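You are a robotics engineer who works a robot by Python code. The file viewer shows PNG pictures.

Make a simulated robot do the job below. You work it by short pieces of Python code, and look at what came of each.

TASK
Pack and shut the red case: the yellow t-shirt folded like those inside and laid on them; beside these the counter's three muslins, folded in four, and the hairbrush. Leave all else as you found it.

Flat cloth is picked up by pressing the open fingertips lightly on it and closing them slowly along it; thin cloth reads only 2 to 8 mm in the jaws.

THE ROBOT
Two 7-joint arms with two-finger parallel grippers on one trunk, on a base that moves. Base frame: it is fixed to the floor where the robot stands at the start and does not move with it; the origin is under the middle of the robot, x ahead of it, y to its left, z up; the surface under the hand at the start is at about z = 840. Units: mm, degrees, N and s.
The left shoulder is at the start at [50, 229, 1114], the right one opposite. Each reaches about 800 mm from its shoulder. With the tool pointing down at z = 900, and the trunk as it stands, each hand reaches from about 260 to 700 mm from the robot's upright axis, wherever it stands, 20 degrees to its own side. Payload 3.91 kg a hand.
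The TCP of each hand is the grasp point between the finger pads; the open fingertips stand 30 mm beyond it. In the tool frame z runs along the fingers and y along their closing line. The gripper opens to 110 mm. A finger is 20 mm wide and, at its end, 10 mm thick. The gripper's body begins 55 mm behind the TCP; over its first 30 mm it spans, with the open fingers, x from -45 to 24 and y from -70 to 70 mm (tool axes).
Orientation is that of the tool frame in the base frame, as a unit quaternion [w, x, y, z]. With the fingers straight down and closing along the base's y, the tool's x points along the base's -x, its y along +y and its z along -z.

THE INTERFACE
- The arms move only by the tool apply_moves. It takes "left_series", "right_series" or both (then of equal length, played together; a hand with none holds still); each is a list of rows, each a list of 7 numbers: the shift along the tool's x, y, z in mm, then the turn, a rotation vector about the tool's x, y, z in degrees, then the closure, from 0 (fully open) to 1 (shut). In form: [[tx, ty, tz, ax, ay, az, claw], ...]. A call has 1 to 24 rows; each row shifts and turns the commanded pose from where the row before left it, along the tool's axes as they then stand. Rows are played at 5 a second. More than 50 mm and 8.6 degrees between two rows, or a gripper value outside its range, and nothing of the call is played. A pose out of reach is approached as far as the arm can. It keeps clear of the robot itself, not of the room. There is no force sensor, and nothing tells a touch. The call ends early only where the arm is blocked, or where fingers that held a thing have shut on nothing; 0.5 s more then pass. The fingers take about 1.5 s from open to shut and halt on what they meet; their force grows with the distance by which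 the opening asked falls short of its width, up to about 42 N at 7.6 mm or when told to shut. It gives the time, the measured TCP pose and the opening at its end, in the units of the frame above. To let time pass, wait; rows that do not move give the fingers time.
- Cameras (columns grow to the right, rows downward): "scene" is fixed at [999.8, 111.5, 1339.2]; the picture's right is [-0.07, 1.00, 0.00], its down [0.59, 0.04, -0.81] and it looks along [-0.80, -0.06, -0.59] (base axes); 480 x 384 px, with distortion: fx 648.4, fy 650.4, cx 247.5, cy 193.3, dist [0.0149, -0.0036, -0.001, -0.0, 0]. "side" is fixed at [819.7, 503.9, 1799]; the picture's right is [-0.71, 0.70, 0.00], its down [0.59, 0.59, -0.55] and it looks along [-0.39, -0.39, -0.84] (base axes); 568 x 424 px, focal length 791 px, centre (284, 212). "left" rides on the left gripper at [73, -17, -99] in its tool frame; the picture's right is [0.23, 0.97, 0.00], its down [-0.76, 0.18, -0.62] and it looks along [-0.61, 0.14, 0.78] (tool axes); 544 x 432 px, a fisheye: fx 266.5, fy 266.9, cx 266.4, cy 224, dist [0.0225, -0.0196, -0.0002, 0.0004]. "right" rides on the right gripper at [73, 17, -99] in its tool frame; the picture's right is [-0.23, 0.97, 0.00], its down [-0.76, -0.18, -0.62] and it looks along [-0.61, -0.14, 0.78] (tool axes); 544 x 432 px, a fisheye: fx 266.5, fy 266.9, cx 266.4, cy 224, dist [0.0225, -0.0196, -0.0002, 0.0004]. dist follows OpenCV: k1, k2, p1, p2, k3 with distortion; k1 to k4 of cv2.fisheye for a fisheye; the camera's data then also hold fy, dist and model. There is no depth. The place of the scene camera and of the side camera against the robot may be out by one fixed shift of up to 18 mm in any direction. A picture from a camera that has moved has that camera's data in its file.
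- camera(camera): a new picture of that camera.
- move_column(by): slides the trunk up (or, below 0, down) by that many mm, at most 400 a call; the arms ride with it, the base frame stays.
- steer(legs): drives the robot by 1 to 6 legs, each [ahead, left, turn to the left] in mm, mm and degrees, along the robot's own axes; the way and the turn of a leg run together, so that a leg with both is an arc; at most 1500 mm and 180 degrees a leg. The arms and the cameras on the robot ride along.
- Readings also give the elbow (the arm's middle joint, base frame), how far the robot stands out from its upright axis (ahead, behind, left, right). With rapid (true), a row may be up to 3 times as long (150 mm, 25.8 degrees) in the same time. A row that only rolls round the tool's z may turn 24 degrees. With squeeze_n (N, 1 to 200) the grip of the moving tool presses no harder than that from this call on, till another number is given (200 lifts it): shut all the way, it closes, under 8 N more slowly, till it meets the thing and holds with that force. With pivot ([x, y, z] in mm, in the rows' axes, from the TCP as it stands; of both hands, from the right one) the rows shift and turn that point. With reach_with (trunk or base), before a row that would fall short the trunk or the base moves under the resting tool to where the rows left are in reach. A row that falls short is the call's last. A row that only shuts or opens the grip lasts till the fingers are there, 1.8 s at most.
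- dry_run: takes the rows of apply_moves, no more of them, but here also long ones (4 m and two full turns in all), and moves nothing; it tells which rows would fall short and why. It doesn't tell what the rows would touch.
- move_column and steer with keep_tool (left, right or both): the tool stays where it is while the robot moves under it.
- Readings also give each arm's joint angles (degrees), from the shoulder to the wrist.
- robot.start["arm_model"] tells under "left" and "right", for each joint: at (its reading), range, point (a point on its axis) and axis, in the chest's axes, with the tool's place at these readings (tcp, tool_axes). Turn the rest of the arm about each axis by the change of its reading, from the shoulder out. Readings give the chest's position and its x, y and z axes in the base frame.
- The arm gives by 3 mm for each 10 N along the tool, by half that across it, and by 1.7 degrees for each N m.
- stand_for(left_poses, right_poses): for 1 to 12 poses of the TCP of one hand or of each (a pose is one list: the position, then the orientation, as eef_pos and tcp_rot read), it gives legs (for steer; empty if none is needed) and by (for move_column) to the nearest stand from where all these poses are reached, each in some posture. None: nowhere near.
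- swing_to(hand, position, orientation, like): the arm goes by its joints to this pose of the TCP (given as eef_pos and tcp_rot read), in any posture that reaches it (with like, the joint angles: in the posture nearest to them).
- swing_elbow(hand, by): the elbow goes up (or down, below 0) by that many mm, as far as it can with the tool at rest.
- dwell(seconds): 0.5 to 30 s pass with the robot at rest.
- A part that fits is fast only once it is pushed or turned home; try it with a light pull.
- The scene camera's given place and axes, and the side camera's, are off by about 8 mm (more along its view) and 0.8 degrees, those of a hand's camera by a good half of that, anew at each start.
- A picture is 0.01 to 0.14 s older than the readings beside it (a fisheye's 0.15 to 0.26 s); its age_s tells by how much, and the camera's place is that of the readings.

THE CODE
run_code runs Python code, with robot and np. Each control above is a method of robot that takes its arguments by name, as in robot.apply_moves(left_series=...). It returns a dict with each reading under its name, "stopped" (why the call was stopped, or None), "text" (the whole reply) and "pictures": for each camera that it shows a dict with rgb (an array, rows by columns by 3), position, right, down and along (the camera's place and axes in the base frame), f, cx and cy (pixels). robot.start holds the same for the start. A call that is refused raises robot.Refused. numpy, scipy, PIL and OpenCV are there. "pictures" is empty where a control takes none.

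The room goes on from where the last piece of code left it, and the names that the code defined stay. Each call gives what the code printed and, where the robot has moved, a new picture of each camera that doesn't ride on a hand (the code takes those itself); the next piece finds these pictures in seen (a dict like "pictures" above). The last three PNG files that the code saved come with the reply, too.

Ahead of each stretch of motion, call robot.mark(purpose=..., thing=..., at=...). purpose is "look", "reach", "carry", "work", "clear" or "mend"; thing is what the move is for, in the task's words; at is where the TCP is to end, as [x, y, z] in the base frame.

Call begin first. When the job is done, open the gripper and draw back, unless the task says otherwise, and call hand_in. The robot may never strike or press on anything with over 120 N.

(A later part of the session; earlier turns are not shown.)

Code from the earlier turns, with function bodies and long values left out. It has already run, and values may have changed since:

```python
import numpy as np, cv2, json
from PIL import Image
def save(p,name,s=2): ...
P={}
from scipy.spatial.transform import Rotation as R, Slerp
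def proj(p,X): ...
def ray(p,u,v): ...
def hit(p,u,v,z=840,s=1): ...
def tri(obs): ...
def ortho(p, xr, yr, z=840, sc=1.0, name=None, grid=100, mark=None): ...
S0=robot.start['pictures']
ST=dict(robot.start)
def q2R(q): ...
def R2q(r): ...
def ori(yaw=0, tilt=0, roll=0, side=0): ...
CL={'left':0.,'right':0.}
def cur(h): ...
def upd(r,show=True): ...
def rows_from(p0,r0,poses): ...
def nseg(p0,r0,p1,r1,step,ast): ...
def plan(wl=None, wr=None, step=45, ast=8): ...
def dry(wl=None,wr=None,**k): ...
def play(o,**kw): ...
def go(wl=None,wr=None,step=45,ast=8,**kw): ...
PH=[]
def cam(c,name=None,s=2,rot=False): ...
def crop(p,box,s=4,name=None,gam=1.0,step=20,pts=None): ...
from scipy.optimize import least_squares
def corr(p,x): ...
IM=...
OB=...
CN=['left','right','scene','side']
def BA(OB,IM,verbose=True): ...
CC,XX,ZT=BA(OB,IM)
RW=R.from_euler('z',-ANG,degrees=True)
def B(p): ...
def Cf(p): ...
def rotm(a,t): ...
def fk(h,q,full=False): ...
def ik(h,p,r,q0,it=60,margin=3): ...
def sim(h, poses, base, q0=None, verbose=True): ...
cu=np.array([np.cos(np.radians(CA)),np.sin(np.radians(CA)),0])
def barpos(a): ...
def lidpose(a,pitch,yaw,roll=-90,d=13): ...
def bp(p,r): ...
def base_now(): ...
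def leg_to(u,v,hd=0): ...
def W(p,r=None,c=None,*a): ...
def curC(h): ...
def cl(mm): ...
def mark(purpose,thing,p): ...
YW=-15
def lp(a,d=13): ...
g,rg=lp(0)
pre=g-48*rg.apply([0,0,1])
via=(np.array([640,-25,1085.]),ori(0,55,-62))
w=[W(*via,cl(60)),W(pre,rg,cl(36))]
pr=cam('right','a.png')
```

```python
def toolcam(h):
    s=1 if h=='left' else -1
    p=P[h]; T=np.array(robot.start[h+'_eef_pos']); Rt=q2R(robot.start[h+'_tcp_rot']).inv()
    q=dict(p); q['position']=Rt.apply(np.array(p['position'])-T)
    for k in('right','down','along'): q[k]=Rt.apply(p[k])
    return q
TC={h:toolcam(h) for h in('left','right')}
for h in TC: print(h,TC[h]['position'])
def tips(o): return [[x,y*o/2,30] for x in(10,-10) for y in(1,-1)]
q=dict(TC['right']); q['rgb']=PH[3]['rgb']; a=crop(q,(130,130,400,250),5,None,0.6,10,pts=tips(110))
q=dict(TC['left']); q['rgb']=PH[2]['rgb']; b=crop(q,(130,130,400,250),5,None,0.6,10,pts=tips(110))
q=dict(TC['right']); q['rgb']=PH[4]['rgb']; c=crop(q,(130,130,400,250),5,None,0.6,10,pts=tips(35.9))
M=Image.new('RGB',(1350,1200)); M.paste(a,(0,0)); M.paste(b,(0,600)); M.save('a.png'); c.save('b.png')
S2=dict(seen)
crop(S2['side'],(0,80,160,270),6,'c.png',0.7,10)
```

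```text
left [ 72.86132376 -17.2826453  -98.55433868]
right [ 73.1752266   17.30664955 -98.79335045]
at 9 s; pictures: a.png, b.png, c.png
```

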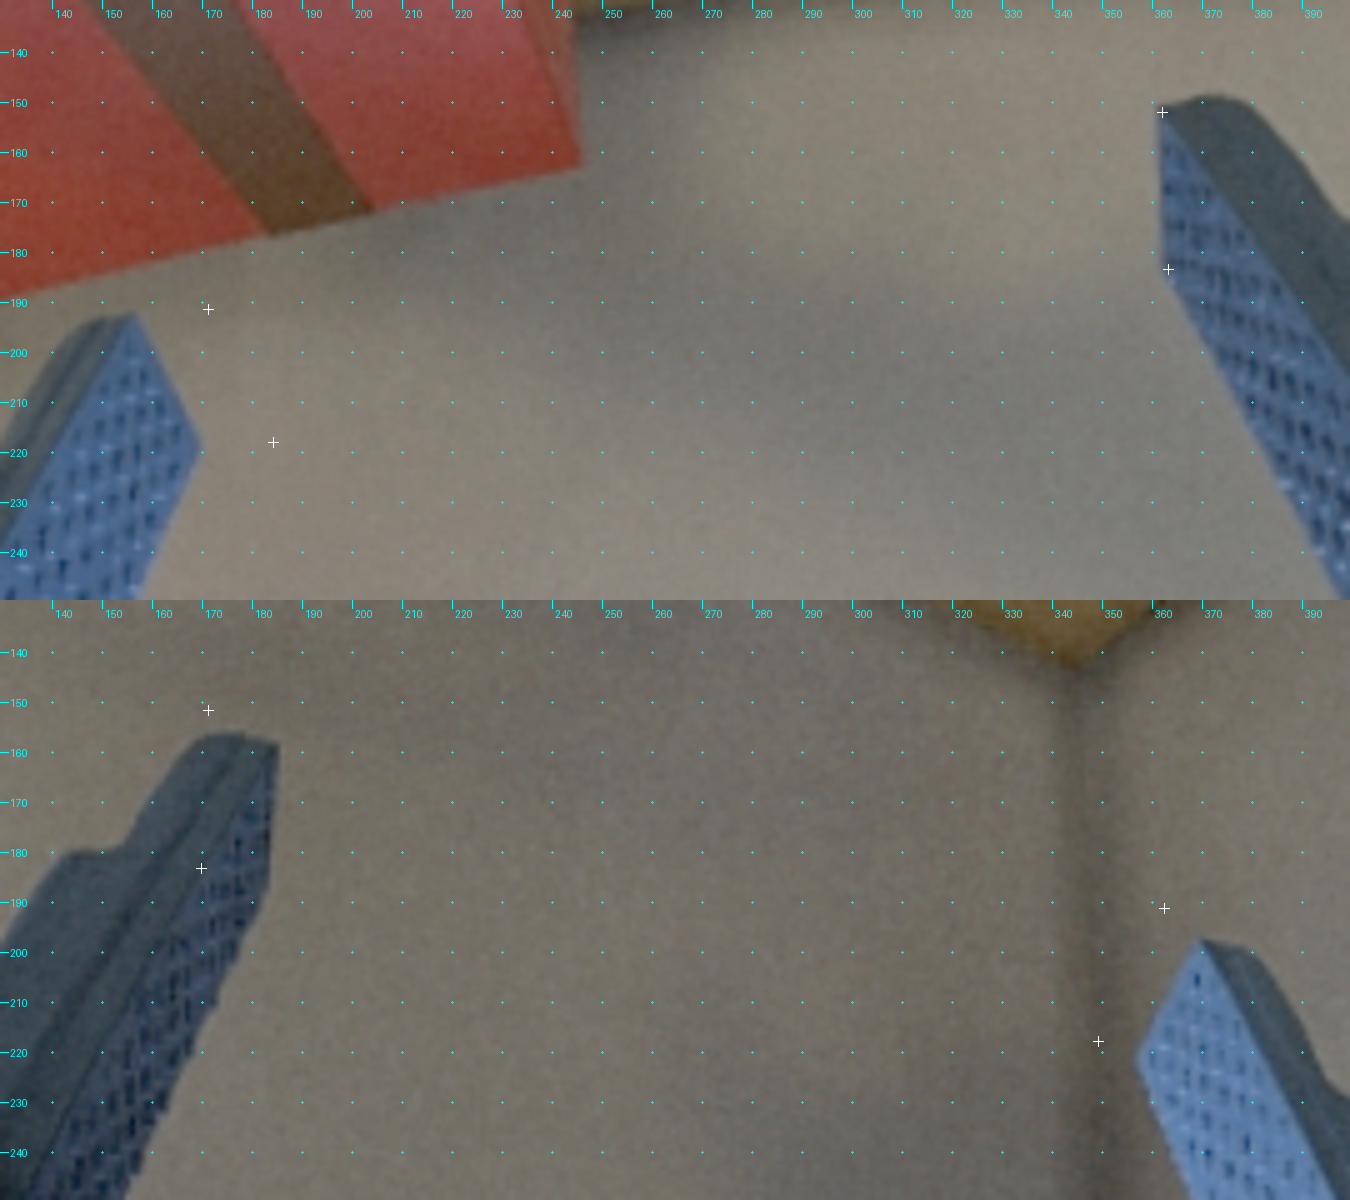

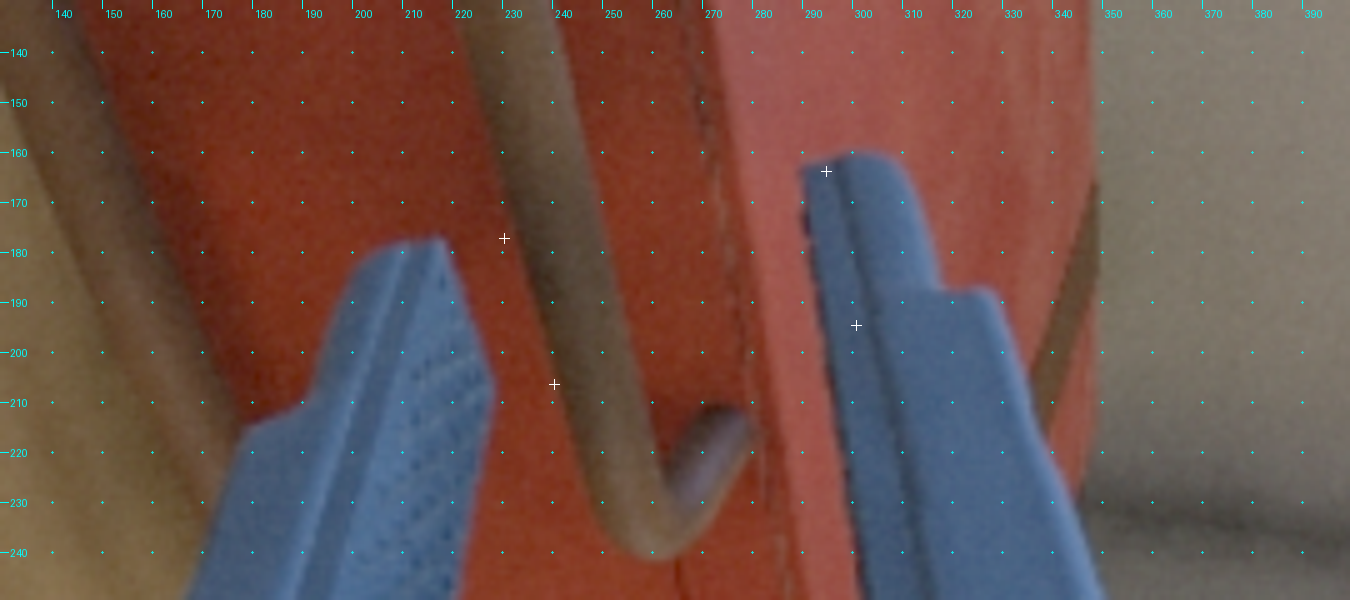

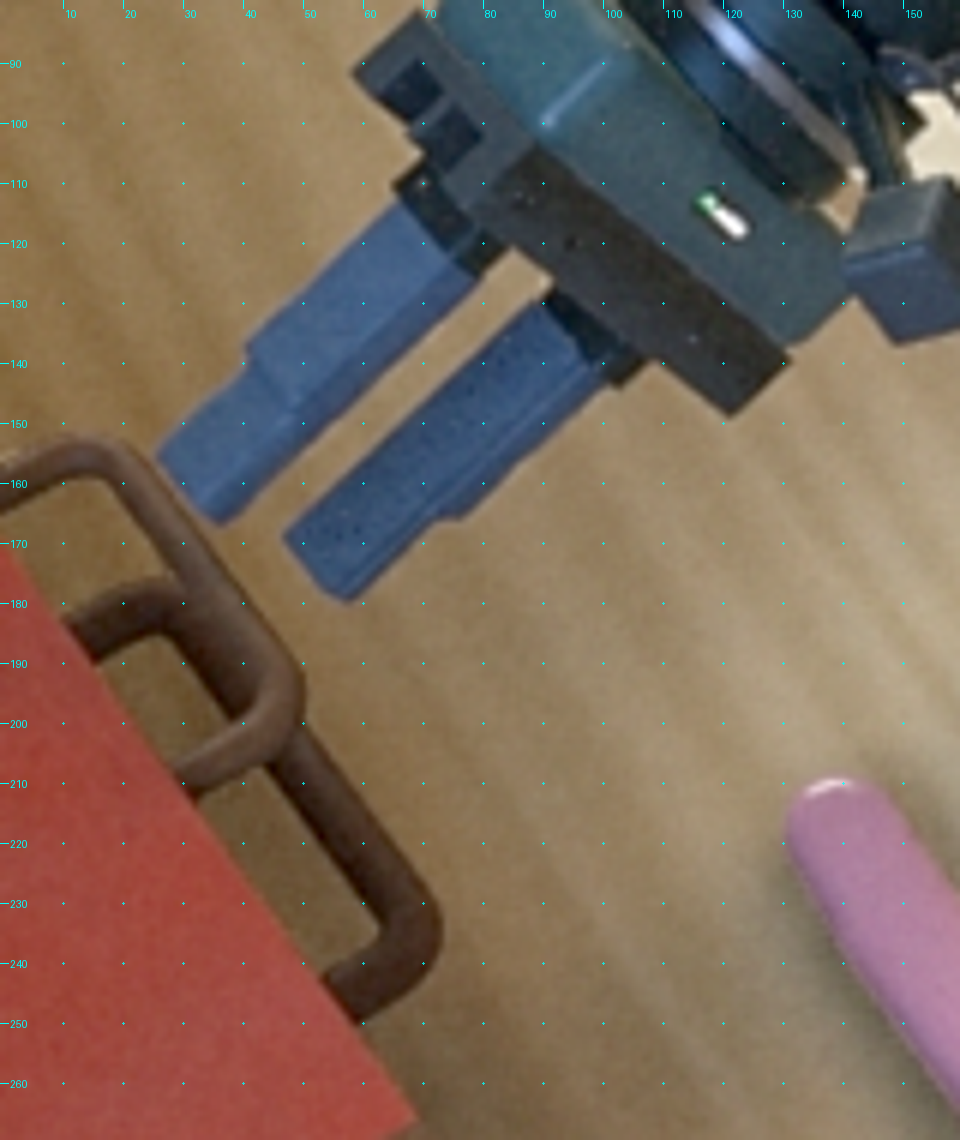

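```python
IM.update({'L2':('left',PH[2]),'R3':('right',PH[3]),'R4':('right',PH[4])})
OB['hLf'][1]['R4']=(254,93); OB['hRf'][1]['R4']=(274,215); OB['bLf'][1]['R4']=(158,91)
OB['hLb']=(0,{'R1':(308.5,121.5),'L0':(40,284),'sd':(46,196.5),'R4':(230,107)})
OB['hRb']=(0,{'R1':(251,125),'L0':(9,267),'sd':(15,155.5),'R4':(260,237)})
OB['hemF'][1].update({'R3':(463.8,70.3),'L2':(198.8,25.3)})
OB['kBL'][1].update({'L2':(344.8,143.3)})
OB['fsA']=(1,{'R3':(310.3,111.8),'L2':(66.3,40.8),'L1':(155.5,141.5)})
OB['fsB']=(1,{'R3':(354.8,87.8),'L2':(92.3,25.3),'L1':(186,140)})
OB['cBLt']=(0,{'R3':(246,163),'L1':(97.5,151.5)})
OB['cBRt']=(0,{'R3':(41.8,216.3),'R1':(174.5,229)})
FO=[('right',TC['right'],[10,55,30],(361,150.7)),('right',TC['right'],[-10,55,30],(361.8,183)),('right',TC['right'],[10,-55,30],(156.5,192.3)),('right',TC['right'],[-10,-55,30],(170,218.5)),
('right',TC['right'],[10,17.95,30],(289.7,162.7)),('right',TC['right'],[10,-17.95,30],(218,177)),('right',TC['right'],[-10,-17.95,30],(228.7,206.5)),
('left',TC['left'],[10,-55,30],(185.3,158.3)),('left',TC['left'],[-10,-55,30],(183.3,187.5)),('left',TC['left'],[10,55,30],(369.7,197.3)),('left',TC['left'],[-10,55,30],(356.5,221))]
T,Rt=cur('right')
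FO+=[('side',S0['side'],T+Rt.apply([-10,-18,30]),(46.5,169)),('side',S0['side'],T+Rt.apply([10,-18,30]),(54.5,178.5))]
def BA(OB,IM,FO,verbose=True):
    names=list(OB); ks=list(IM); nk=len(ks)
    X0=[tri([(IM[k][1],*uv) for k,uv in OB[n][1].items()])[0] for n in names]
    def un(x): return {c:x[6*i:6*i+6] for i,c in enumerate(CN)},x[24],x[25:25+6*nk].reshape(-1,6),x[25+6*nk:].reshape(-1,3)
    def res(x):
        C,zt,D,X=un(x); r=[]
        cp={k:corr(IM[k][1],C[IM[k][0]]+D[i]) for i,k in enumerate(ks)}
        for n,Xi in zip(names,X):
            for k,uv in OB[n][1].items(): r+=list((proj(cp[k],Xi)-uv)/0.8)
            if OB[n][0]: r.append((Xi[2]-zt)/1.5)
        for c,p,Xf,uv in FO: r+=list((proj(corr(p,C[c]),Xf)-uv)/(0.7 if c in('left','right') else 2))
        for c in CN:
            sp,sa=(5,0.5) if c in('left','right') else (12,0.7)
            r+=list(C[c][:3]/sp)+list(C[c][3:]/sa)
        r+=list((D[:,:3]/1.5).ravel())+list((D[:,3:]/0.2).ravel())
        r.append((zt-840)/5)
        return np.array(r)
    s=least_squares(res,np.r_[np.zeros(24),840,np.zeros(6*nk),np.ravel(X0)],loss='soft_l1',f_scale=2)
    C,zt,D,X=un(s.x); X=dict(zip(names,X))
    if verbose:
        print('z',zt,'rms',np.sqrt(np.mean(s.fun**2)),'max',np.abs(s.fun).max()); 
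        for c in CN: print(c,C[c].round(2))
        for i,k in enumerate(ks): print(k,D[i].round(1))
        for n in names: print(n,Cf(X[n]).round(1))
        print([(proj(corr(p,C[c]),Xf)-uv).round(1).tolist() for c,p,Xf,uv in FO])
    return C,X,zt
CC,XX,ZT=BA(OB,IM,FO)
```

```text
z 839.8985589546596 rms 0.8224300462787778 max 2.539814740338459
left [-6.24 -2.92 -5.49 -0.22 -0.1  -0.36]
right [ 3.56 -0.31 10.96  0.58  0.55 -0.43]
scene [ 9.74  7.91 22.43  0.8   0.27 -0.23]
side [ 4.8  -4.1  23.77 -0.21 -0.39 -0.2 ]
L0 [ 0.8  0.9  0.3 -0.2  0.1  0.2]
R0 [-0.5 -2.4  0.4  0.2 -0.1  0.2]
L1 [-1.4  0.2 -1.   0.1  0.  -0.3]
R1 [-1.1 -0.8 -2.   0.1 -0.1  0.1]
sc [ 0.1  0.1  0.3  0.1  0.  -0. ]
sd [ 0.3  0.4  0.3 -0.2  0.  -0.1]
L2 [-0.4  0.5 -0.2 -0.  -0.1 -0.2]
R3 [ 0.5 -0.7  0.8 -0.   0.1 -0.1]
R4 [ 2.8 -3.1  0.1  0.2  0.1 -0.1]
slA [483.2 342.1 839.8]
slB [538.6 436.5 840.5]
pit [573.6 422.7 840. ]
hemN [565.6 683.  839.2]
hemF [890.2 700.  841.2]
cFLb [663.6 218.7 837.6]
cFLt [661.5 218.6 975.2]
hLf [670.5  -4.1 968.2]
hRf [673.4 -95.8 962.7]
hLb [643.2  -6.2 966.5]
hRb [645.6 -94.1 962.1]
bLf [672.1  12.2 890.9]
bRf [ 672.7 -110.2  889.6]
kFL [ 446.9 1152.7  839.9]
kBL [1042.1 1149.4  839.9]
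kFR [ 437.9 -374.7  841.7]
btip [539.8  -4.9 844.5]
latchL [667.3 123.7 936.6]
fsA [1004.7  365.3  838.9]
fsB [946.3 452.8 840. ]
cBLt [981.1 221.6 962.5]
cBRt [ 982.6 -309.8  971.4]
[[-0.3, -0.8], [0.2, 1.2], [-0.3, -0.7], [0.4, 1.4], [-1.8, -0.5], [0.4, -0.4], [1.0, 1.6], [0.3, -1.0], [0.1, 0.2], [-0.3, -0.3], [-0.2, 1.0], [-0.0, -0.8], [-0.4, -0.3]]
at 9 s; pictures: none, as the robot has not moved
```

```python
def cc(i):
    p=PH[i]; return corr(p,CC[PHC[i]])
PHC=['left','right','left','right','right']
def cam(c,name=None,s=2):
    p=robot.camera(camera=c)['pictures'][c]; PH.append(p); PHC.append(c)
    if name: save(p,name,s)
    print('pic',len(PH)-1,c,np.round(Cf(p['position']),0))
    return cc(len(PH)-1)
print(Cf(hit(cc(3),246,163,975)),Cf(hit(cc(0),97.5,151.5,975)),Cf(hit(cc(3),41.8,216.3,975)),Cf(hit(cc(1),174.5,229,975)),Cf(hit(cc(1),120,163.5,975)))
HB=np.array([644.5,-50,964.5]); HG=HB+cu*328; HG[2]=951
g,rg=lp(0,14)
mark('reach','red case lid handle',g)
go(None,[W(g,rg,cl(28),20),W(None,None,1.0,-1)],squeeze_n=25)
pr=cam('right','a.png')
```

```text
[964.09358156 222.9946996  975.        ] [955.67671091 231.0592002  975.        ] [ 977.35215739 -304.67110365  975.        ] [ 978.47507549 -305.30666255  975.        ] [ 683.57289324 -315.06218742  975.        ]
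t 11.1 stop None | L [834.4, 718.8, 1288.8] 110.0 | R [619.1, -143.4, 973.8] 9.8 | base [323.8, 388.6, -8.4] chest [322.0, 388.6, 1114.8]
  right err [ 2.  -0.2  4.1] 0.4 joints [111.8, 127.0, -116.2, 127.5, -109.2, 23.0, -86.1] elbow [145.9, -79.1, 1043.1]
pic 5 right [ 545.   20. 1026.]
at 11 s; pictures: scene, side, a.png
```

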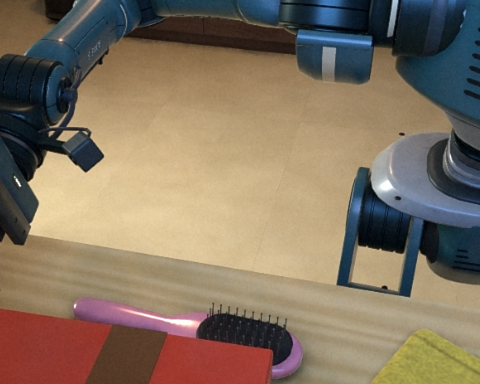

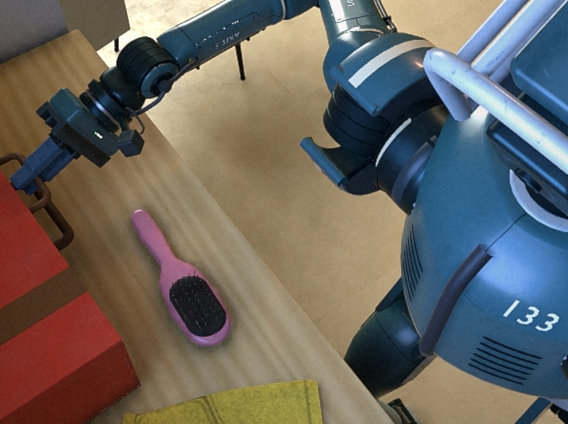

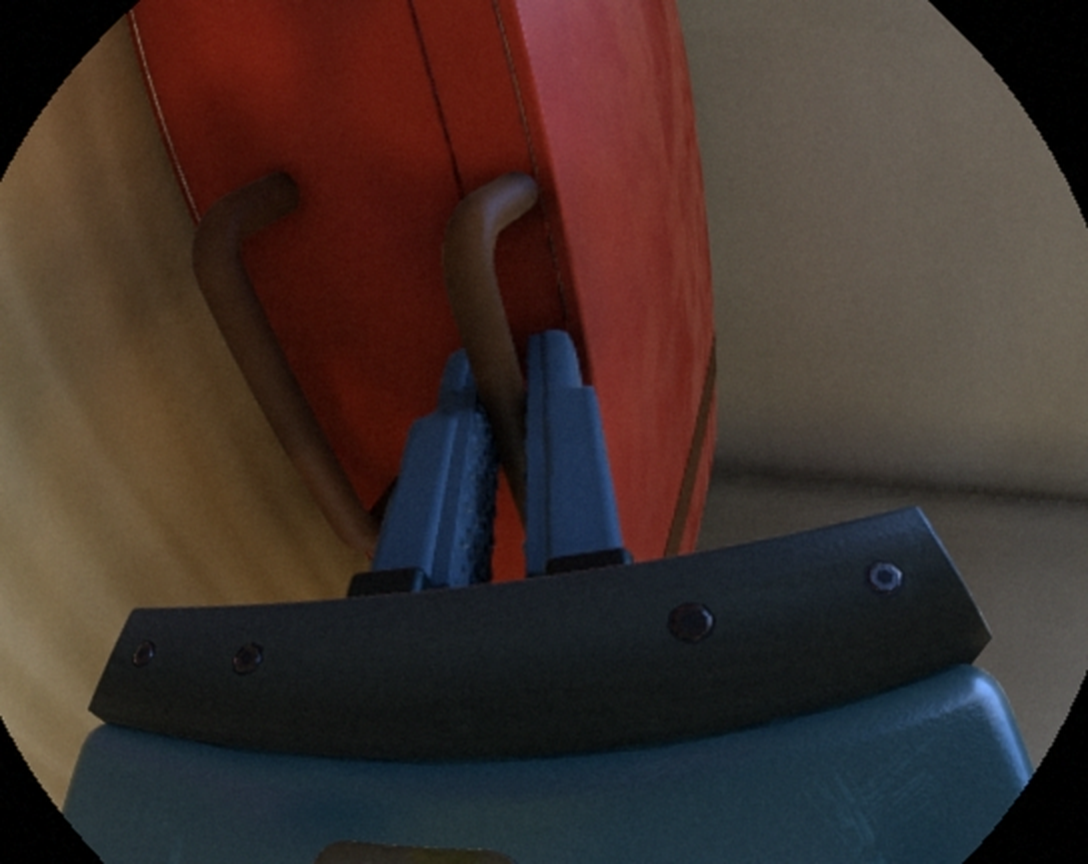

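```python
HB=HB+[1.8,0,4.3]; HG=HG+[0,0,4]
mark('work','red case lid',lp(98,14)[0])
go(None,[W(*lp(a,14),None,-1) for a in (1.5,3,5,8)])
pr=cam('right','a.png')
```

```text
t 12.7 stop None | L [834.1, 718.4, 1289.5] 110.0 | R [622.5, -143.6, 1014.9] 9.8 | base [323.8, 388.6, -8.4] chest [321.6, 388.3, 1115.3]
  right err [-1.3  0.5 -4. ] 0.7 joints [112.6, 125.9, -108.9, 128.8, -105.6, 28.9, -84.5] elbow [150.9, -83.0, 1045.0]
pic 6 right [ 548.   20. 1066.]
at 13 s; pictures: scene, side, a.png
```

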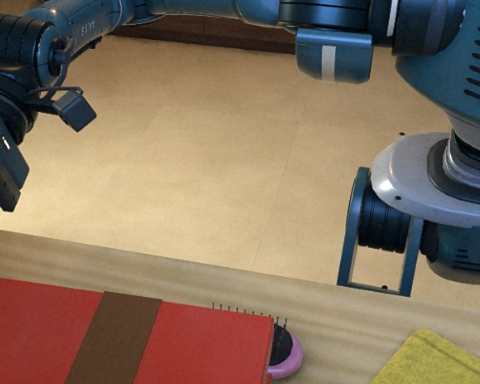

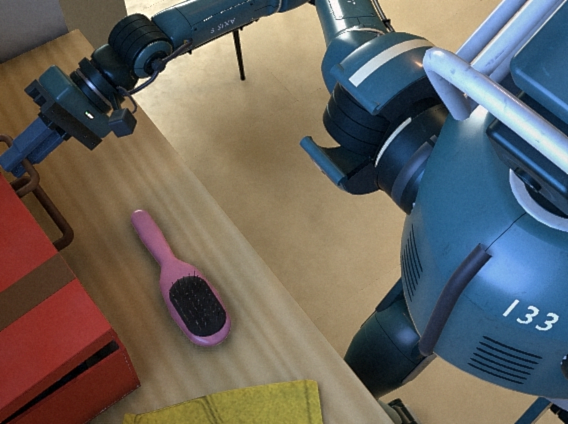

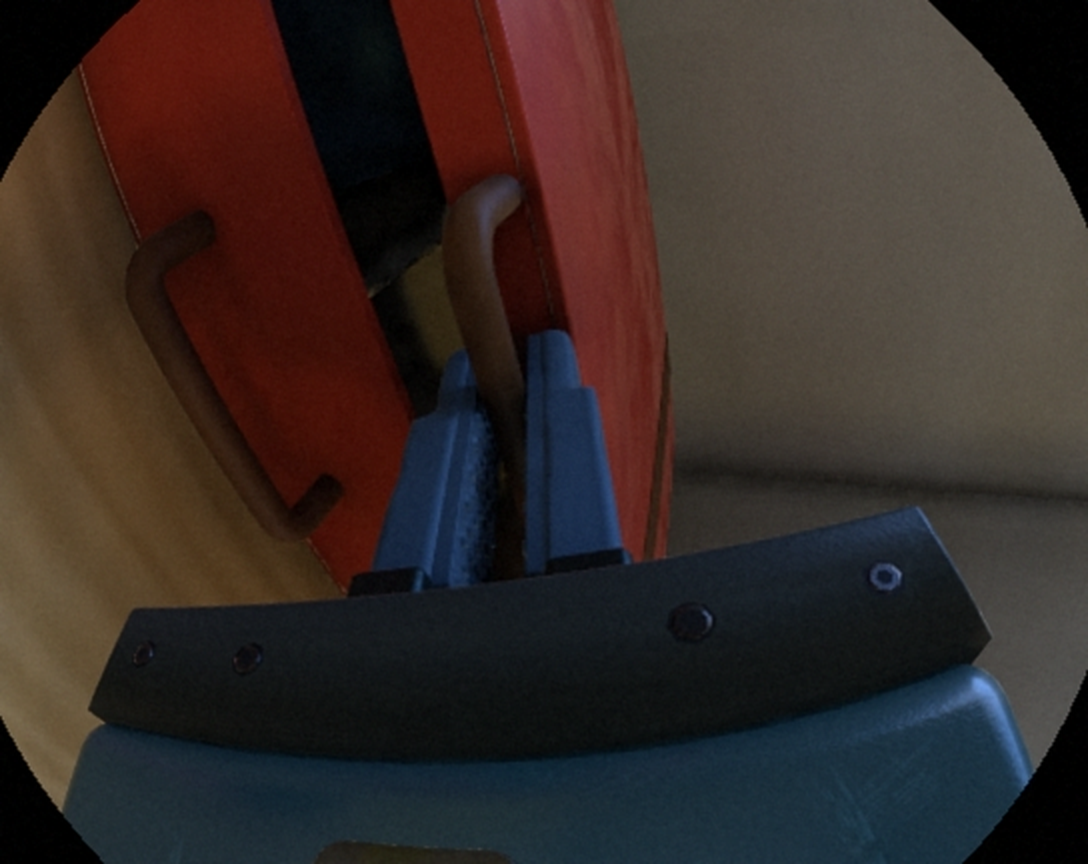

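```python
def meas(h): return np.array(ST[h+'_eef_pos'],float), q2R(ST[h+'_tcp_rot'])
CMD={'left':None,'right':None}
def cur(h): return CMD[h] if CMD[h] is not None else meas(h)
def measC(h):
    p,r=meas(h); return Cf(p),RW.inv()*r
def upd(r,show=True):
    for k,v in r.items():
        if k not in('pictures',): ST[k]=v
    if show:
        print('t',r.get('t'),'stop',r.get('stopped'),'| L',Cf(ST['left_eef_pos']).round(1),ST['left_opening'],'| R',Cf(ST['right_eef_pos']).round(1),ST['right_opening'],'| base',np.round(base_now(),1))
    return r
def play(o,**kw):
    hs=list(o); rows={h:rows_from(*cur(h),o[h]) for h in hs}; n=len(rows[hs[0]])
    nc=int(np.ceil(n/24)); per=int(np.ceil(n/nc)); ok=True
    for i in range(0,n,per):
        r=robot.apply_moves(**{h+'_series':rows[h][i:i+per] for h in hs},**kw)
        j=min(i+per,n)-1
        for h in hs: CL[h]=rows[h][j][6]; CMD[h]=(np.array(o[h][j][0]),o[h][j][1])
        short='short' in r['text']
        upd(r,show=(i+per>=n or bool(r['stopped']) or short))
        if r['stopped'] or short:
            print(r['text']); ok=False
            for h in hs: CMD[h]=None
            break
    for h in hs:
        e=Cf(meas(h)[0]-o[h][-1][0]); ea=np.degrees((meas(h)[1].inv()*o[h][-1][1]).magnitude())
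        print(' ',h,'err',e.round(1),round(ea,1),'joints',ST[h+'_joint angles'],'elbow',Cf(ST[h+'_elbow']).round())
    if not ok: raise RuntimeError('move ended early')
    return r
p_,r_=lp(8,14); CMD['right']=(B(p_)-np.array([2,-0.2,4.1]),RW*r_)
go(None,[W(*lp(a,14),None,-1) for a in np.linspace(13,65,10)])
pr=cam('right','a.png')
```

```text
t 15.3 stop None | L [ 718.   834.6 1289.1] 110.0 | R [ 834.   -43.7 1261. ] 9.8 | base [2.6280e+02 4.3220e+02 1.1136e+03 1.0000e-01]
  right err [ 0.8 -1.1  2.7] 0.6 joints [121.4, 78.4, -94.8, 94.1, -115.7, 38.9, -59.1] elbow [ 383.  -96. 1155.]
pic 7 right [ 743.   35. 1291.]
at 15 s; pictures: scene, side, a.png
```

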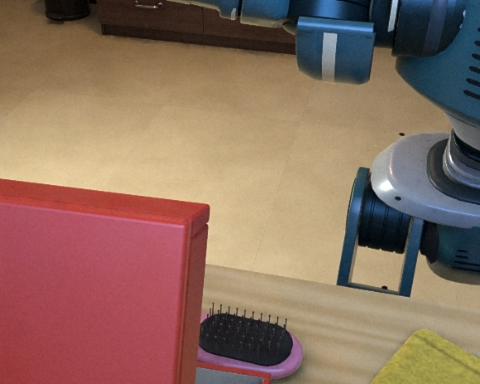

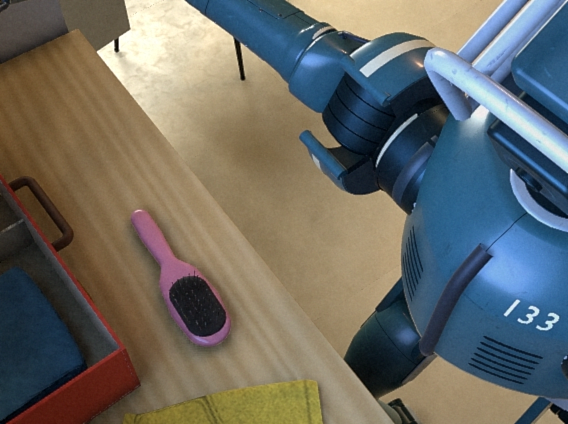

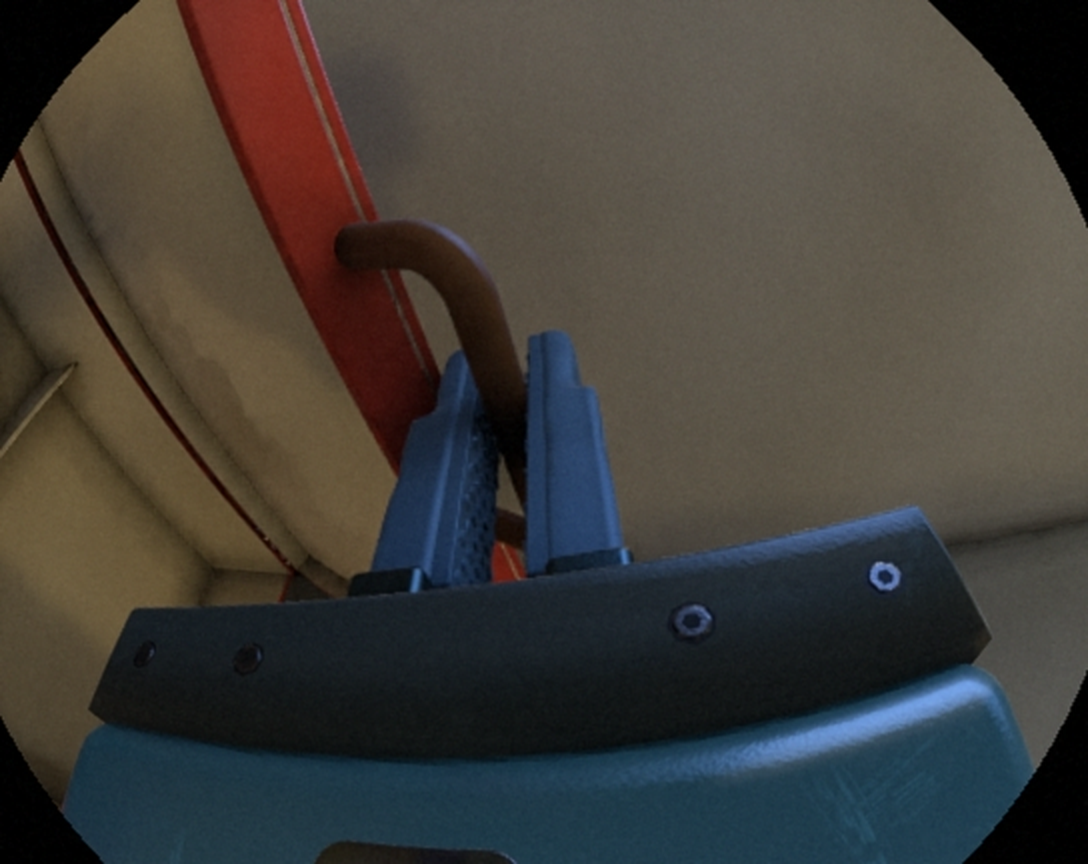

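```python
np.set_printoptions(suppress=True)
HB0=HB.copy()
go(None,[W(lp(a,14)[0]+[0,0,3],lp(a,14)[1],None,-1) for a in (70,75,80,84,88,91,93,94.5)])
pr=cam('right','a.png')
```

```text
t 17.3 stop None | L [ 717.7  834.  1289.6] 110.0 | R [ 998.8  -38.2 1286.2] 9.8 | base [ 262.8  432.2 1113.8    0.1]
  right err [ 1.  -2.5  3.8] 0.7 joints [110.5, 46.1, -92.6, 49.3, -120.6, 23.4, -57.9] elbow [ 528.   -6. 1193.]
pic 8 right [ 913.   50. 1306.]
at 17 s; pictures: scene, side, a.png
```

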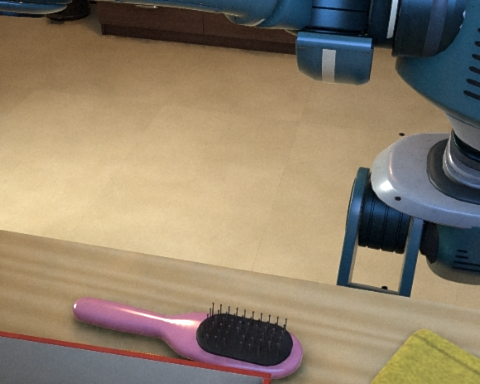

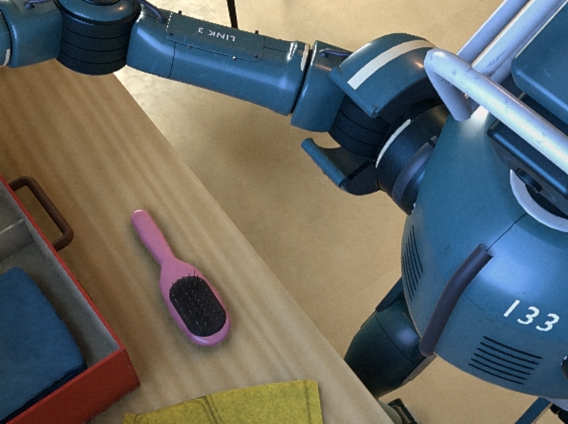

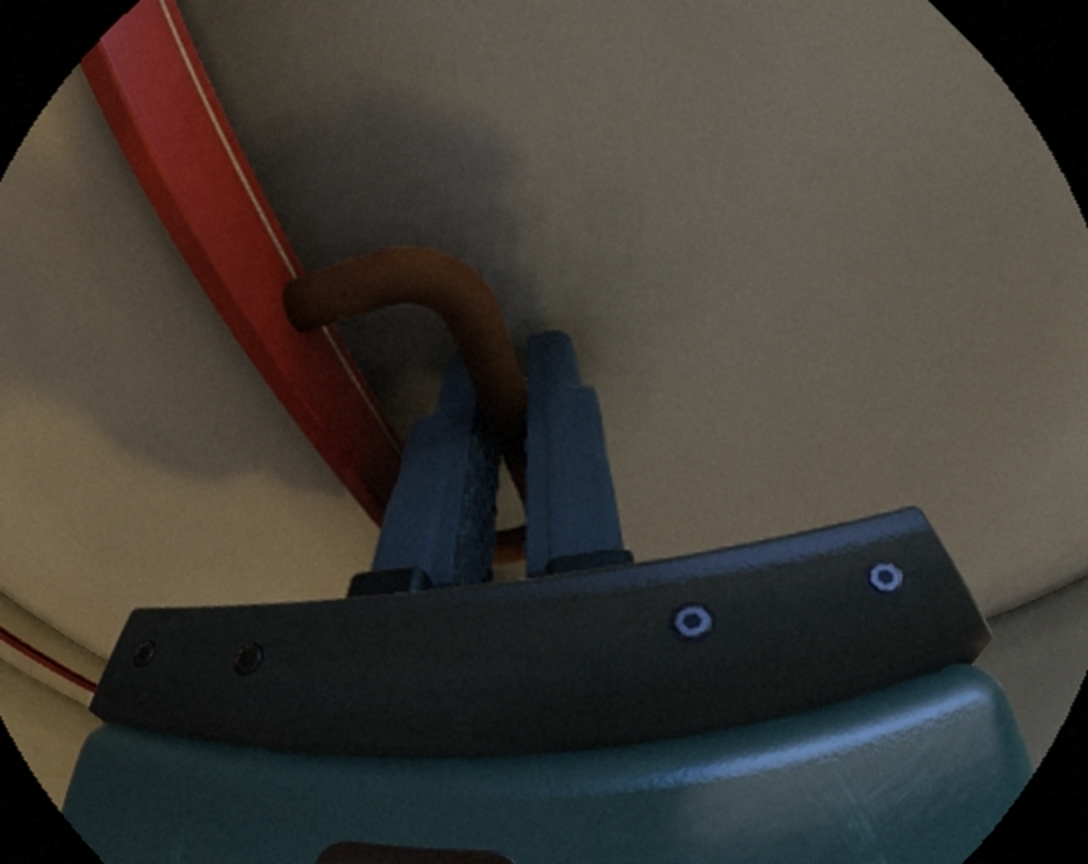

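```python
LIDGRIP=measC('right')
p_,r_=LIDGRIP
mark('clear','red case lid',p_-60*r_.apply([0,0,1]))
go(None,[W(p_+[0,0,1],r_,cl(19),-2),W(None,None,None,-2)])
pr=cam('right','a.png')
```

```text
t 18.2 stop None | L [ 719.1  833.5 1289.8] 110.0 | R [1001.8  -41.  1284.2] 19.8 | base [ 262.8  432.2 1113.9    0.1]
  right err [ 2.9 -2.8 -3. ] 0.4 joints [110.5, 45.6, -92.7, 47.9, -118.5, 23.3, -60.1] elbow [ 529.   -4. 1194.]
pic 9 right [ 917.   47. 1305.]
at 18 s; pictures: scene, side, a.png
```

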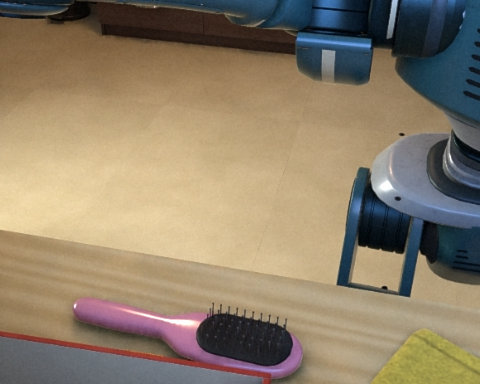

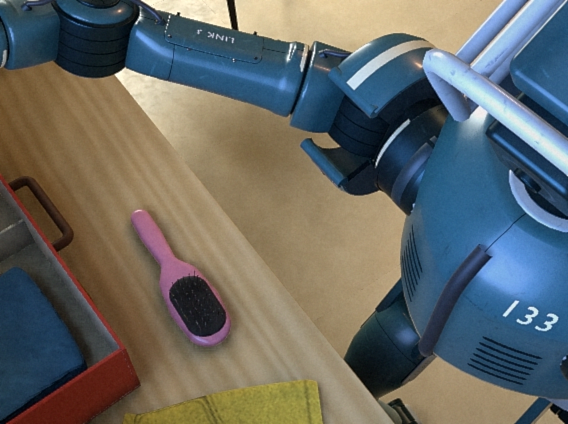

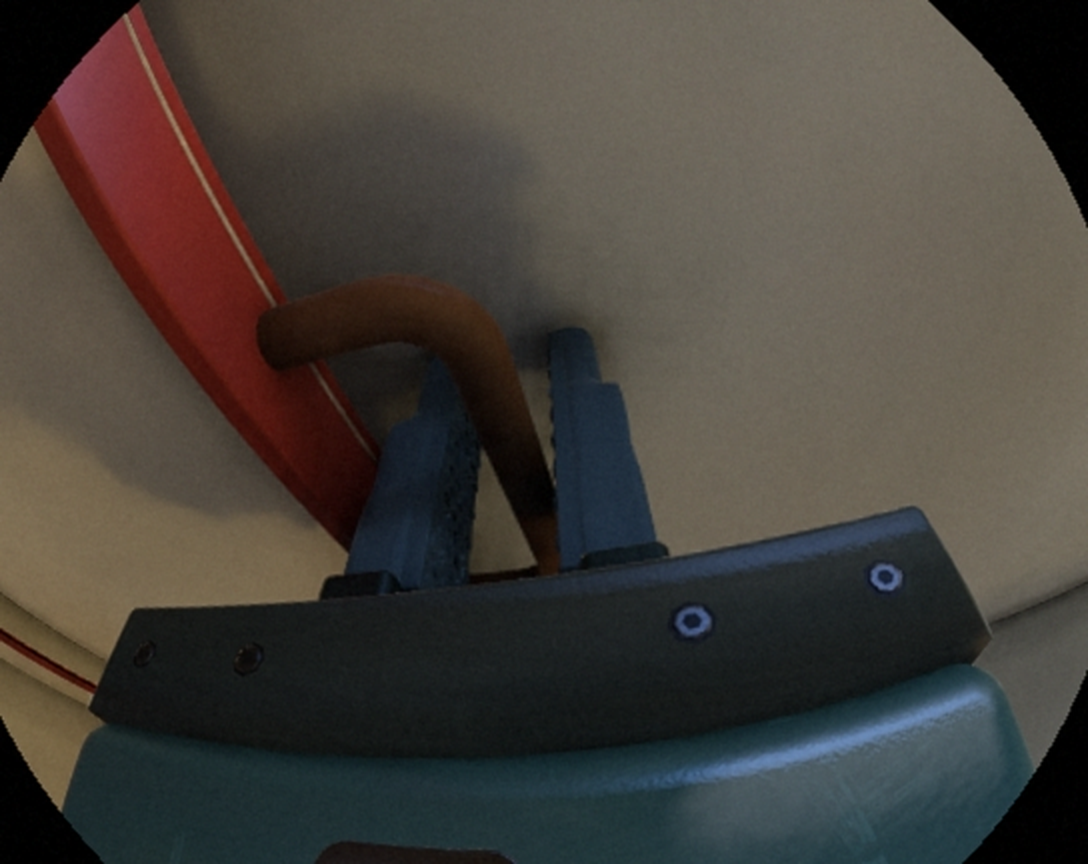

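```python
upd(robot.dwell(seconds=1.0))
pr=cam('right','a.png')
print(np.abs(PH[-1]['rgb'].astype(int)-PH[-2]['rgb']).mean())
```

```text
t 19.2 stop None | L [ 719.   833.6 1289.6] 110.0 | R [1001.4  -40.9 1284.4] 19.8 | base [ 262.8  432.2 1114.     0.1]
pic 10 right [ 916.   47. 1305.]
12.454897989288307
at 19 s; pictures: scene, side, a.png
```

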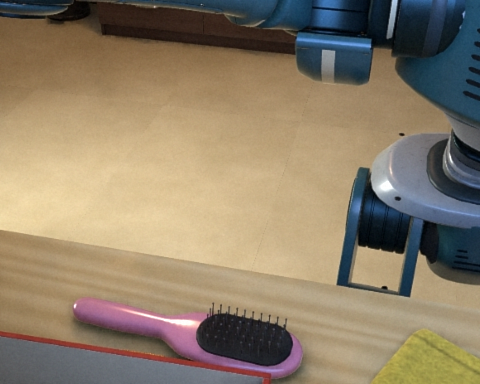

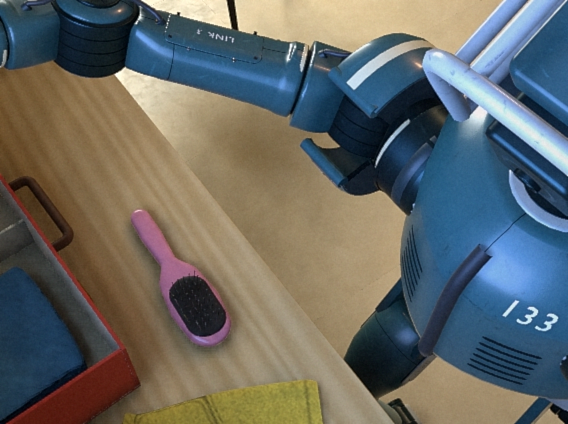

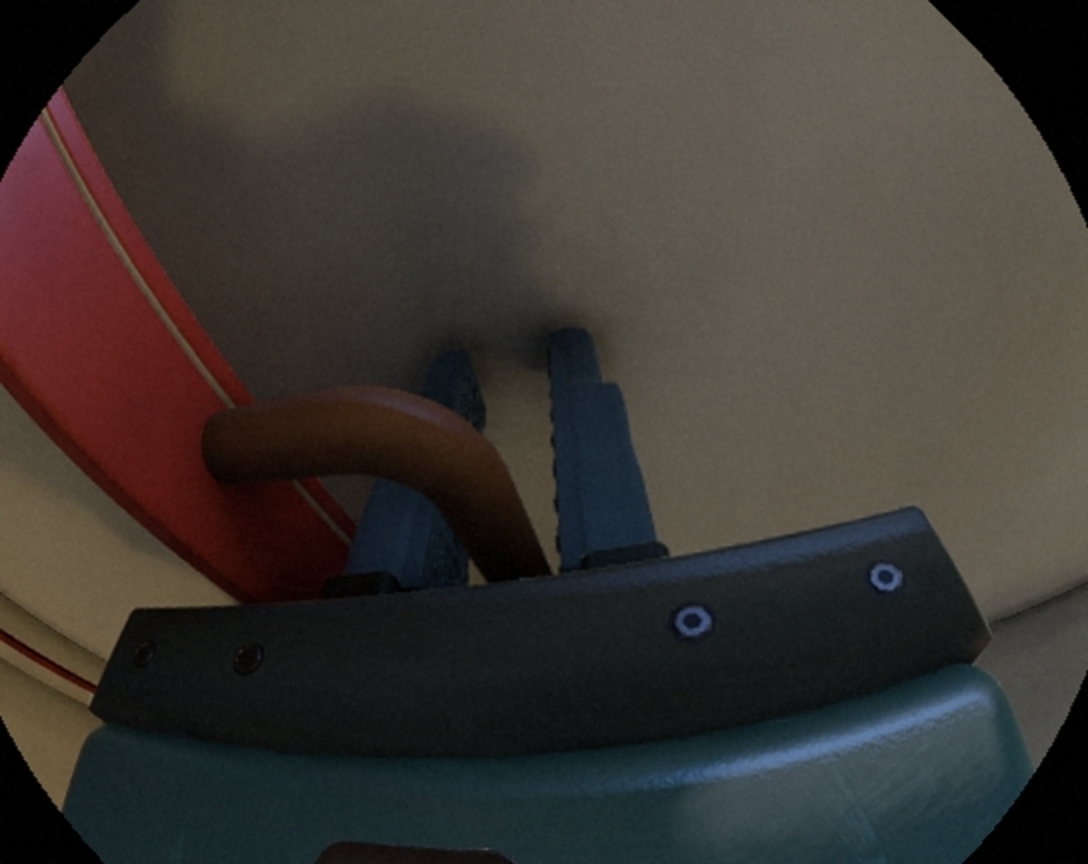

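```python
def hitv(p,u,v,vv):
    d=Cf(ray(p,u,v)); o=Cf(p['position']); return o+d*(vv-o[1])/d[1]
def hitu(p,u,v,uu):
    d=Cf(ray(p,u,v)); o=Cf(p['position']); return o+d*(uu-o[0])/d[0]
for i,uv,vv in [(4,(254,93),-4),(5,(521/2,187/2),-4),(7,(347/2,246/2),2),(8,(297/2,305/2),7),(9,(273/2,339/2),7),(10,(218/2,449/2),7)]:
    X=hitv(cc(i),*uv,vv); d=X-HG; print(i,X.round(1),np.degrees(np.arctan2(d[2],-d[0])).round(1),np.hypot(d[0],d[2]).round(1))
pr=cam('right','a.png')
print(np.abs(PH[-1]['rgb'].astype(int)-PH[-2]['rgb']).mean())
```

```text
4 [648.7  -4.  975. ] 3.5 324.2
5 [667.7  -4.  972.3] 3.3 305.2
7 [ 845.5    2.  1236. ] 65.7 308.3
8 [ 995.1    7.  1260.4] 94.3 306.2
9 [ 983.1    7.  1261.6] 92.0 306.8
10 [ 961.4    7.  1262.1] 88.0 307.3
pic 11 right [ 916.   47. 1305.]
1.7998436932643427
at 19 s; pictures: a.png
```

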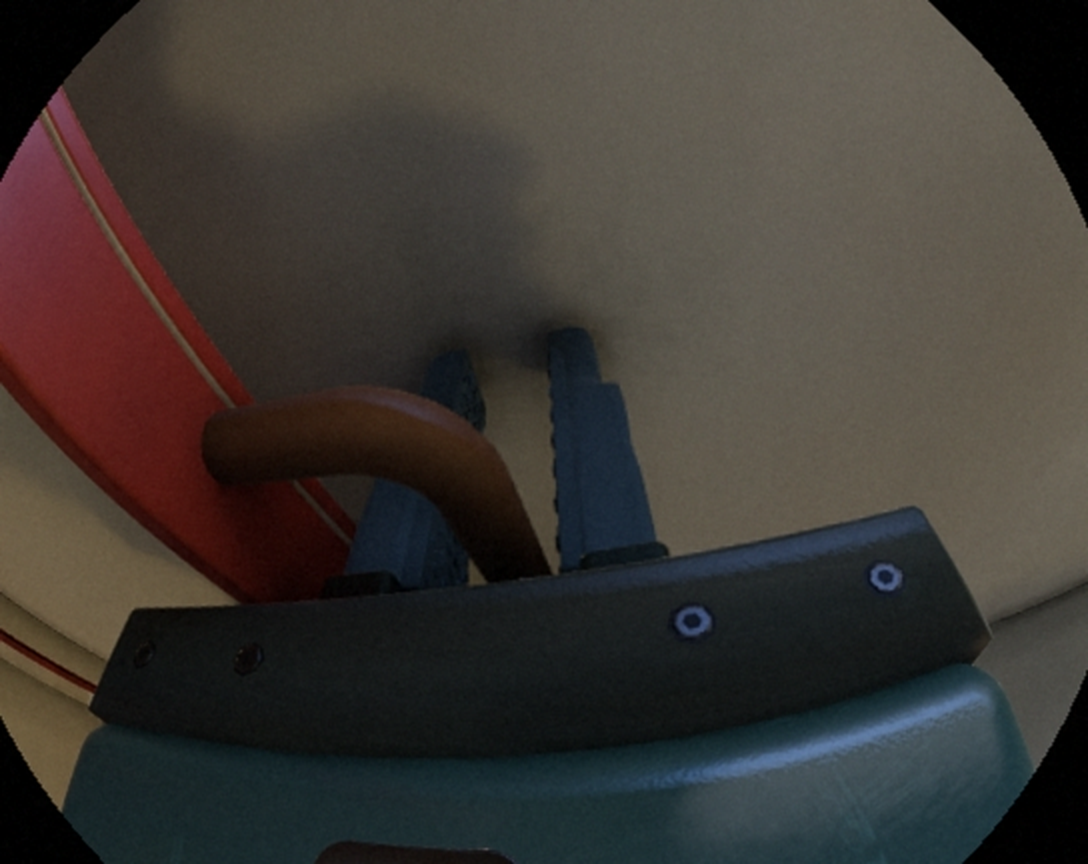

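```python
CMD['right']=None
p_,r_=measC('right')
go(None,[W(p_+[0,0,3.5],r_,None,-1),W(p_+[0,0,3.5]-28*r_.apply([0,0,1]),r_,None,-2),W(None,None,None,-3)])
pr=cam('right','a.png')
```

```text
t 20.4 stop None | L [ 718.9  833.7 1289.7] 110.0 | R [ 973.5  -36.5 1289.4] 19.8 | base [ 262.8  432.2 1114.4    0.1]
  right err [-0.3 -0.1  0.7] 0.0 joints [113.4, 51.9, -94.7, 59.7, -126.1, 27.1, -50.5] elbow [ 504.  -28. 1195.]
pic 12 right [ 888.   51. 1310.]
at 20 s; pictures: scene, side, a.png
```

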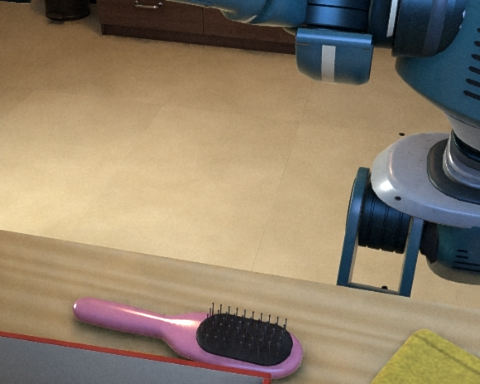

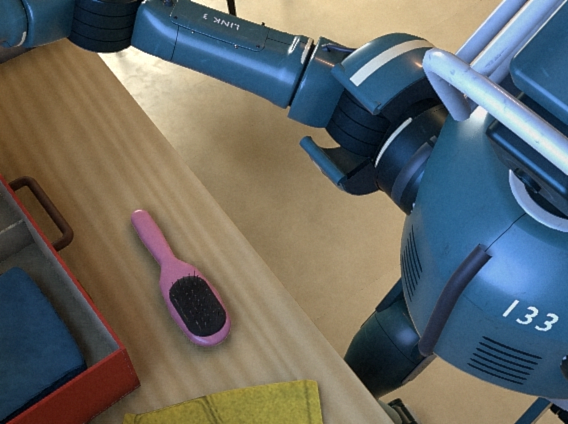

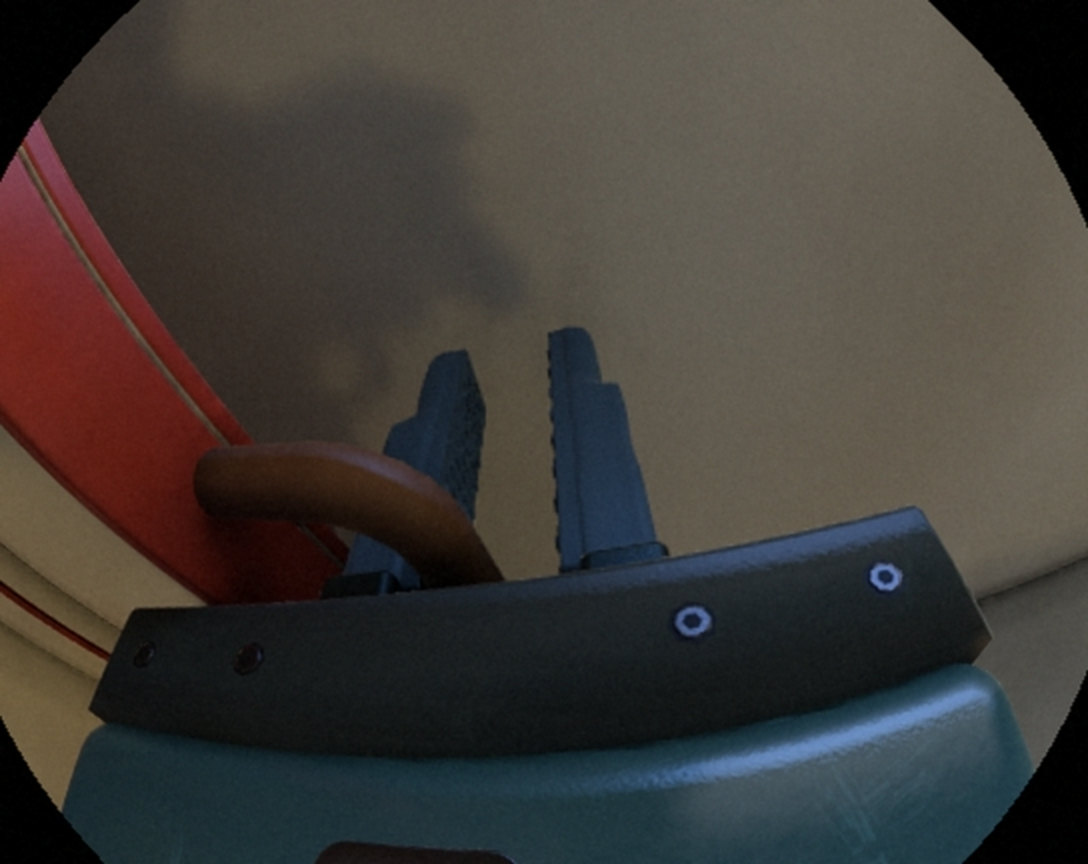

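```python
for i,uv in [(8,(297/2,305/2)),(9,(273/2,339/2)),(10,(218/2,449/2)),(12,(210/2,482/2))]:
  for vv in (-3,3):
    X=hitv(cc(i),*uv,vv); d=X-np.array([980,0,951]); print(i,vv,X.round(1),np.degrees(np.arctan2(d[2],-d[0])).round(1),np.hypot(d[0],d[2]).round(1))
# hinge line from the red seam in pic 7, 8, 12
for i,uv in [(7,(10,82)),(7,(57,170)),(7,(145,284)),(8,(2,316)),(8,(46,345)),(12,(2,293)),(12,(53,329))]:
    print(i,Cf(hit(cc(i),*uv,951)).round(1))
for i,uv in [(7,(107,285)),(7,(38,182))]: print(i,Cf(hit(cc(i),*uv,845)).round(1),Cf(hit(cc(i),*uv,930)).round(1))
b=base_now()
p0,r0_=measC('left')
for roll in (0,-45,-90,45):
    print('roll',roll)
    r1_=ori(-35,75,roll)
    ps=[((p0+[800,300,1200])/2,Slerp([0,1],R.concatenate([r0_,r1_]))(0.5)),(np.array([800,300,1200.]),r1_),(np.array([900,210,1170.]),ori(-35,88,roll)),(np.array([950,205,1170.]),ori(-35,92,roll))]
    sim('left',ps,b)
crop(cc(7),(0,0,272,320),3,'a.png',0.6); crop(cc(12),(0,40,300,360),3,'b.png',0.6)
```

```text
8 -3 [1016.8   -3.  1246.5] 97.1 297.8
8 3 [1003.7    3.  1254.8] 94.5 304.8
9 -3 [1001.9   -3.  1247.2] 94.2 297.1
9 3 [ 990.6    3.  1255.9] 92.0 305.0
10 -3 [ 973.3   -3.  1247.9] 88.7 297.0
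10 3 [ 966.1    3.  1256.4] 87.4 305.7
12 -3 [ 942.9   -3.  1248.4] 82.9 299.7
12 3 [ 936.7    3.  1256.7] 81.9 308.7
7 [969.7 107.9 951. ]
7 [975.5 -39.1 951. ]
7 [ 983.7 -303.3  951. ]
8 [976.4 -99.  951. ]
8 [ 975.2 -179.2  951. ]
12 [974.4 -86.4 951. ]
12 [ 974.4 -183.4  951. ]
7 [ 976.6 -303.5  845. ] [ 933.7 -240.6  930. ]
7 [996.5 -51.  845. ] [949.8 -36.1 930. ]
roll 0
[ 759.  567. 1245.] err 0.2 [ 129.   44.  -89.  107.  -95.   75. -121.] elbow [ 496.  863. 1262.]
[ 800.  300. 1200.] err 0.1 [ 116.   11.  -94.   94. -136.   49. -102.] elbow [ 591.  700. 1246.]
[ 900.  210. 1170.] err 0.3 [ 110.  -12. -110.   57. -161.   29.  -76.] elbow [ 596.  578. 1211.]
[ 950.  205. 1170.] err 20.2 [ 101.  -20. -103.   33. -161.   16.  -89.] elbow [ 592.  538. 1169.]
roll -45
[ 759.  567. 1245.] err 0.0 [ 130.   43.  -91.  110. -101.   76. -138.] elbow [ 497.  859. 1268.]
[ 800.  300. 1200.] err 0.0 [ 118.   11.  -97.   94. -135.   47. -145.] elbow [ 586.  699. 1257.]
[ 900.  210. 1170.] err 0.3 [ 110.  -12. -110.   57. -161.   29. -121.] elbow [ 596.  578. 1211.]
[ 950.  205. 1170.] err 16.6 [ 102.  -20. -108.   31. -161.   15. -129.] elbow [ 592.  538. 1167.]
roll -90
[ 759.  567. 1245.] err 0.0 [ 131.   41.  -93.  112. -108.   79. -155.] elbow [ 498.  852. 1275.]
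[ 800.  300. 1200.] err 0.0 [ 136.    5. -117.   94. -134.   33. -169.] elbow [ 535.  671. 1331.]
[ 900.  210. 1170.] err 0.1 [ 113.  -13. -114.   57. -161.   28. -161.] elbow [ 591.  574. 1221.]
[ 950.  205. 1170.] err 37.4 [ 104.  -20. -112.   34. -161.   16. -169.] elbow [ 593.  537. 1164.]
roll 45
[ 759.  567. 1245.] err 0.0 [ 128.   45.  -88.  104.  -88.   73. -104.] elbow [ 496.  866. 1259.]
[ 800.  300. 1200.] err 0.0 [ 114.   11.  -93.   94. -136.   49.  -58.] elbow [ 593.  701. 1241.]
[ 900.  210. 1170.] err 0.3 [ 110.  -12. -110.   57. -161.   29.  -31.] elbow [ 596.  578. 1211.]
[ 950.  205. 1170.] err 17.2 [ 102.  -20. -108.   31. -161.   15.  -39.] elbow [ 592.  538. 1168.]
at 20 s; pictures: a.png, b.png
```

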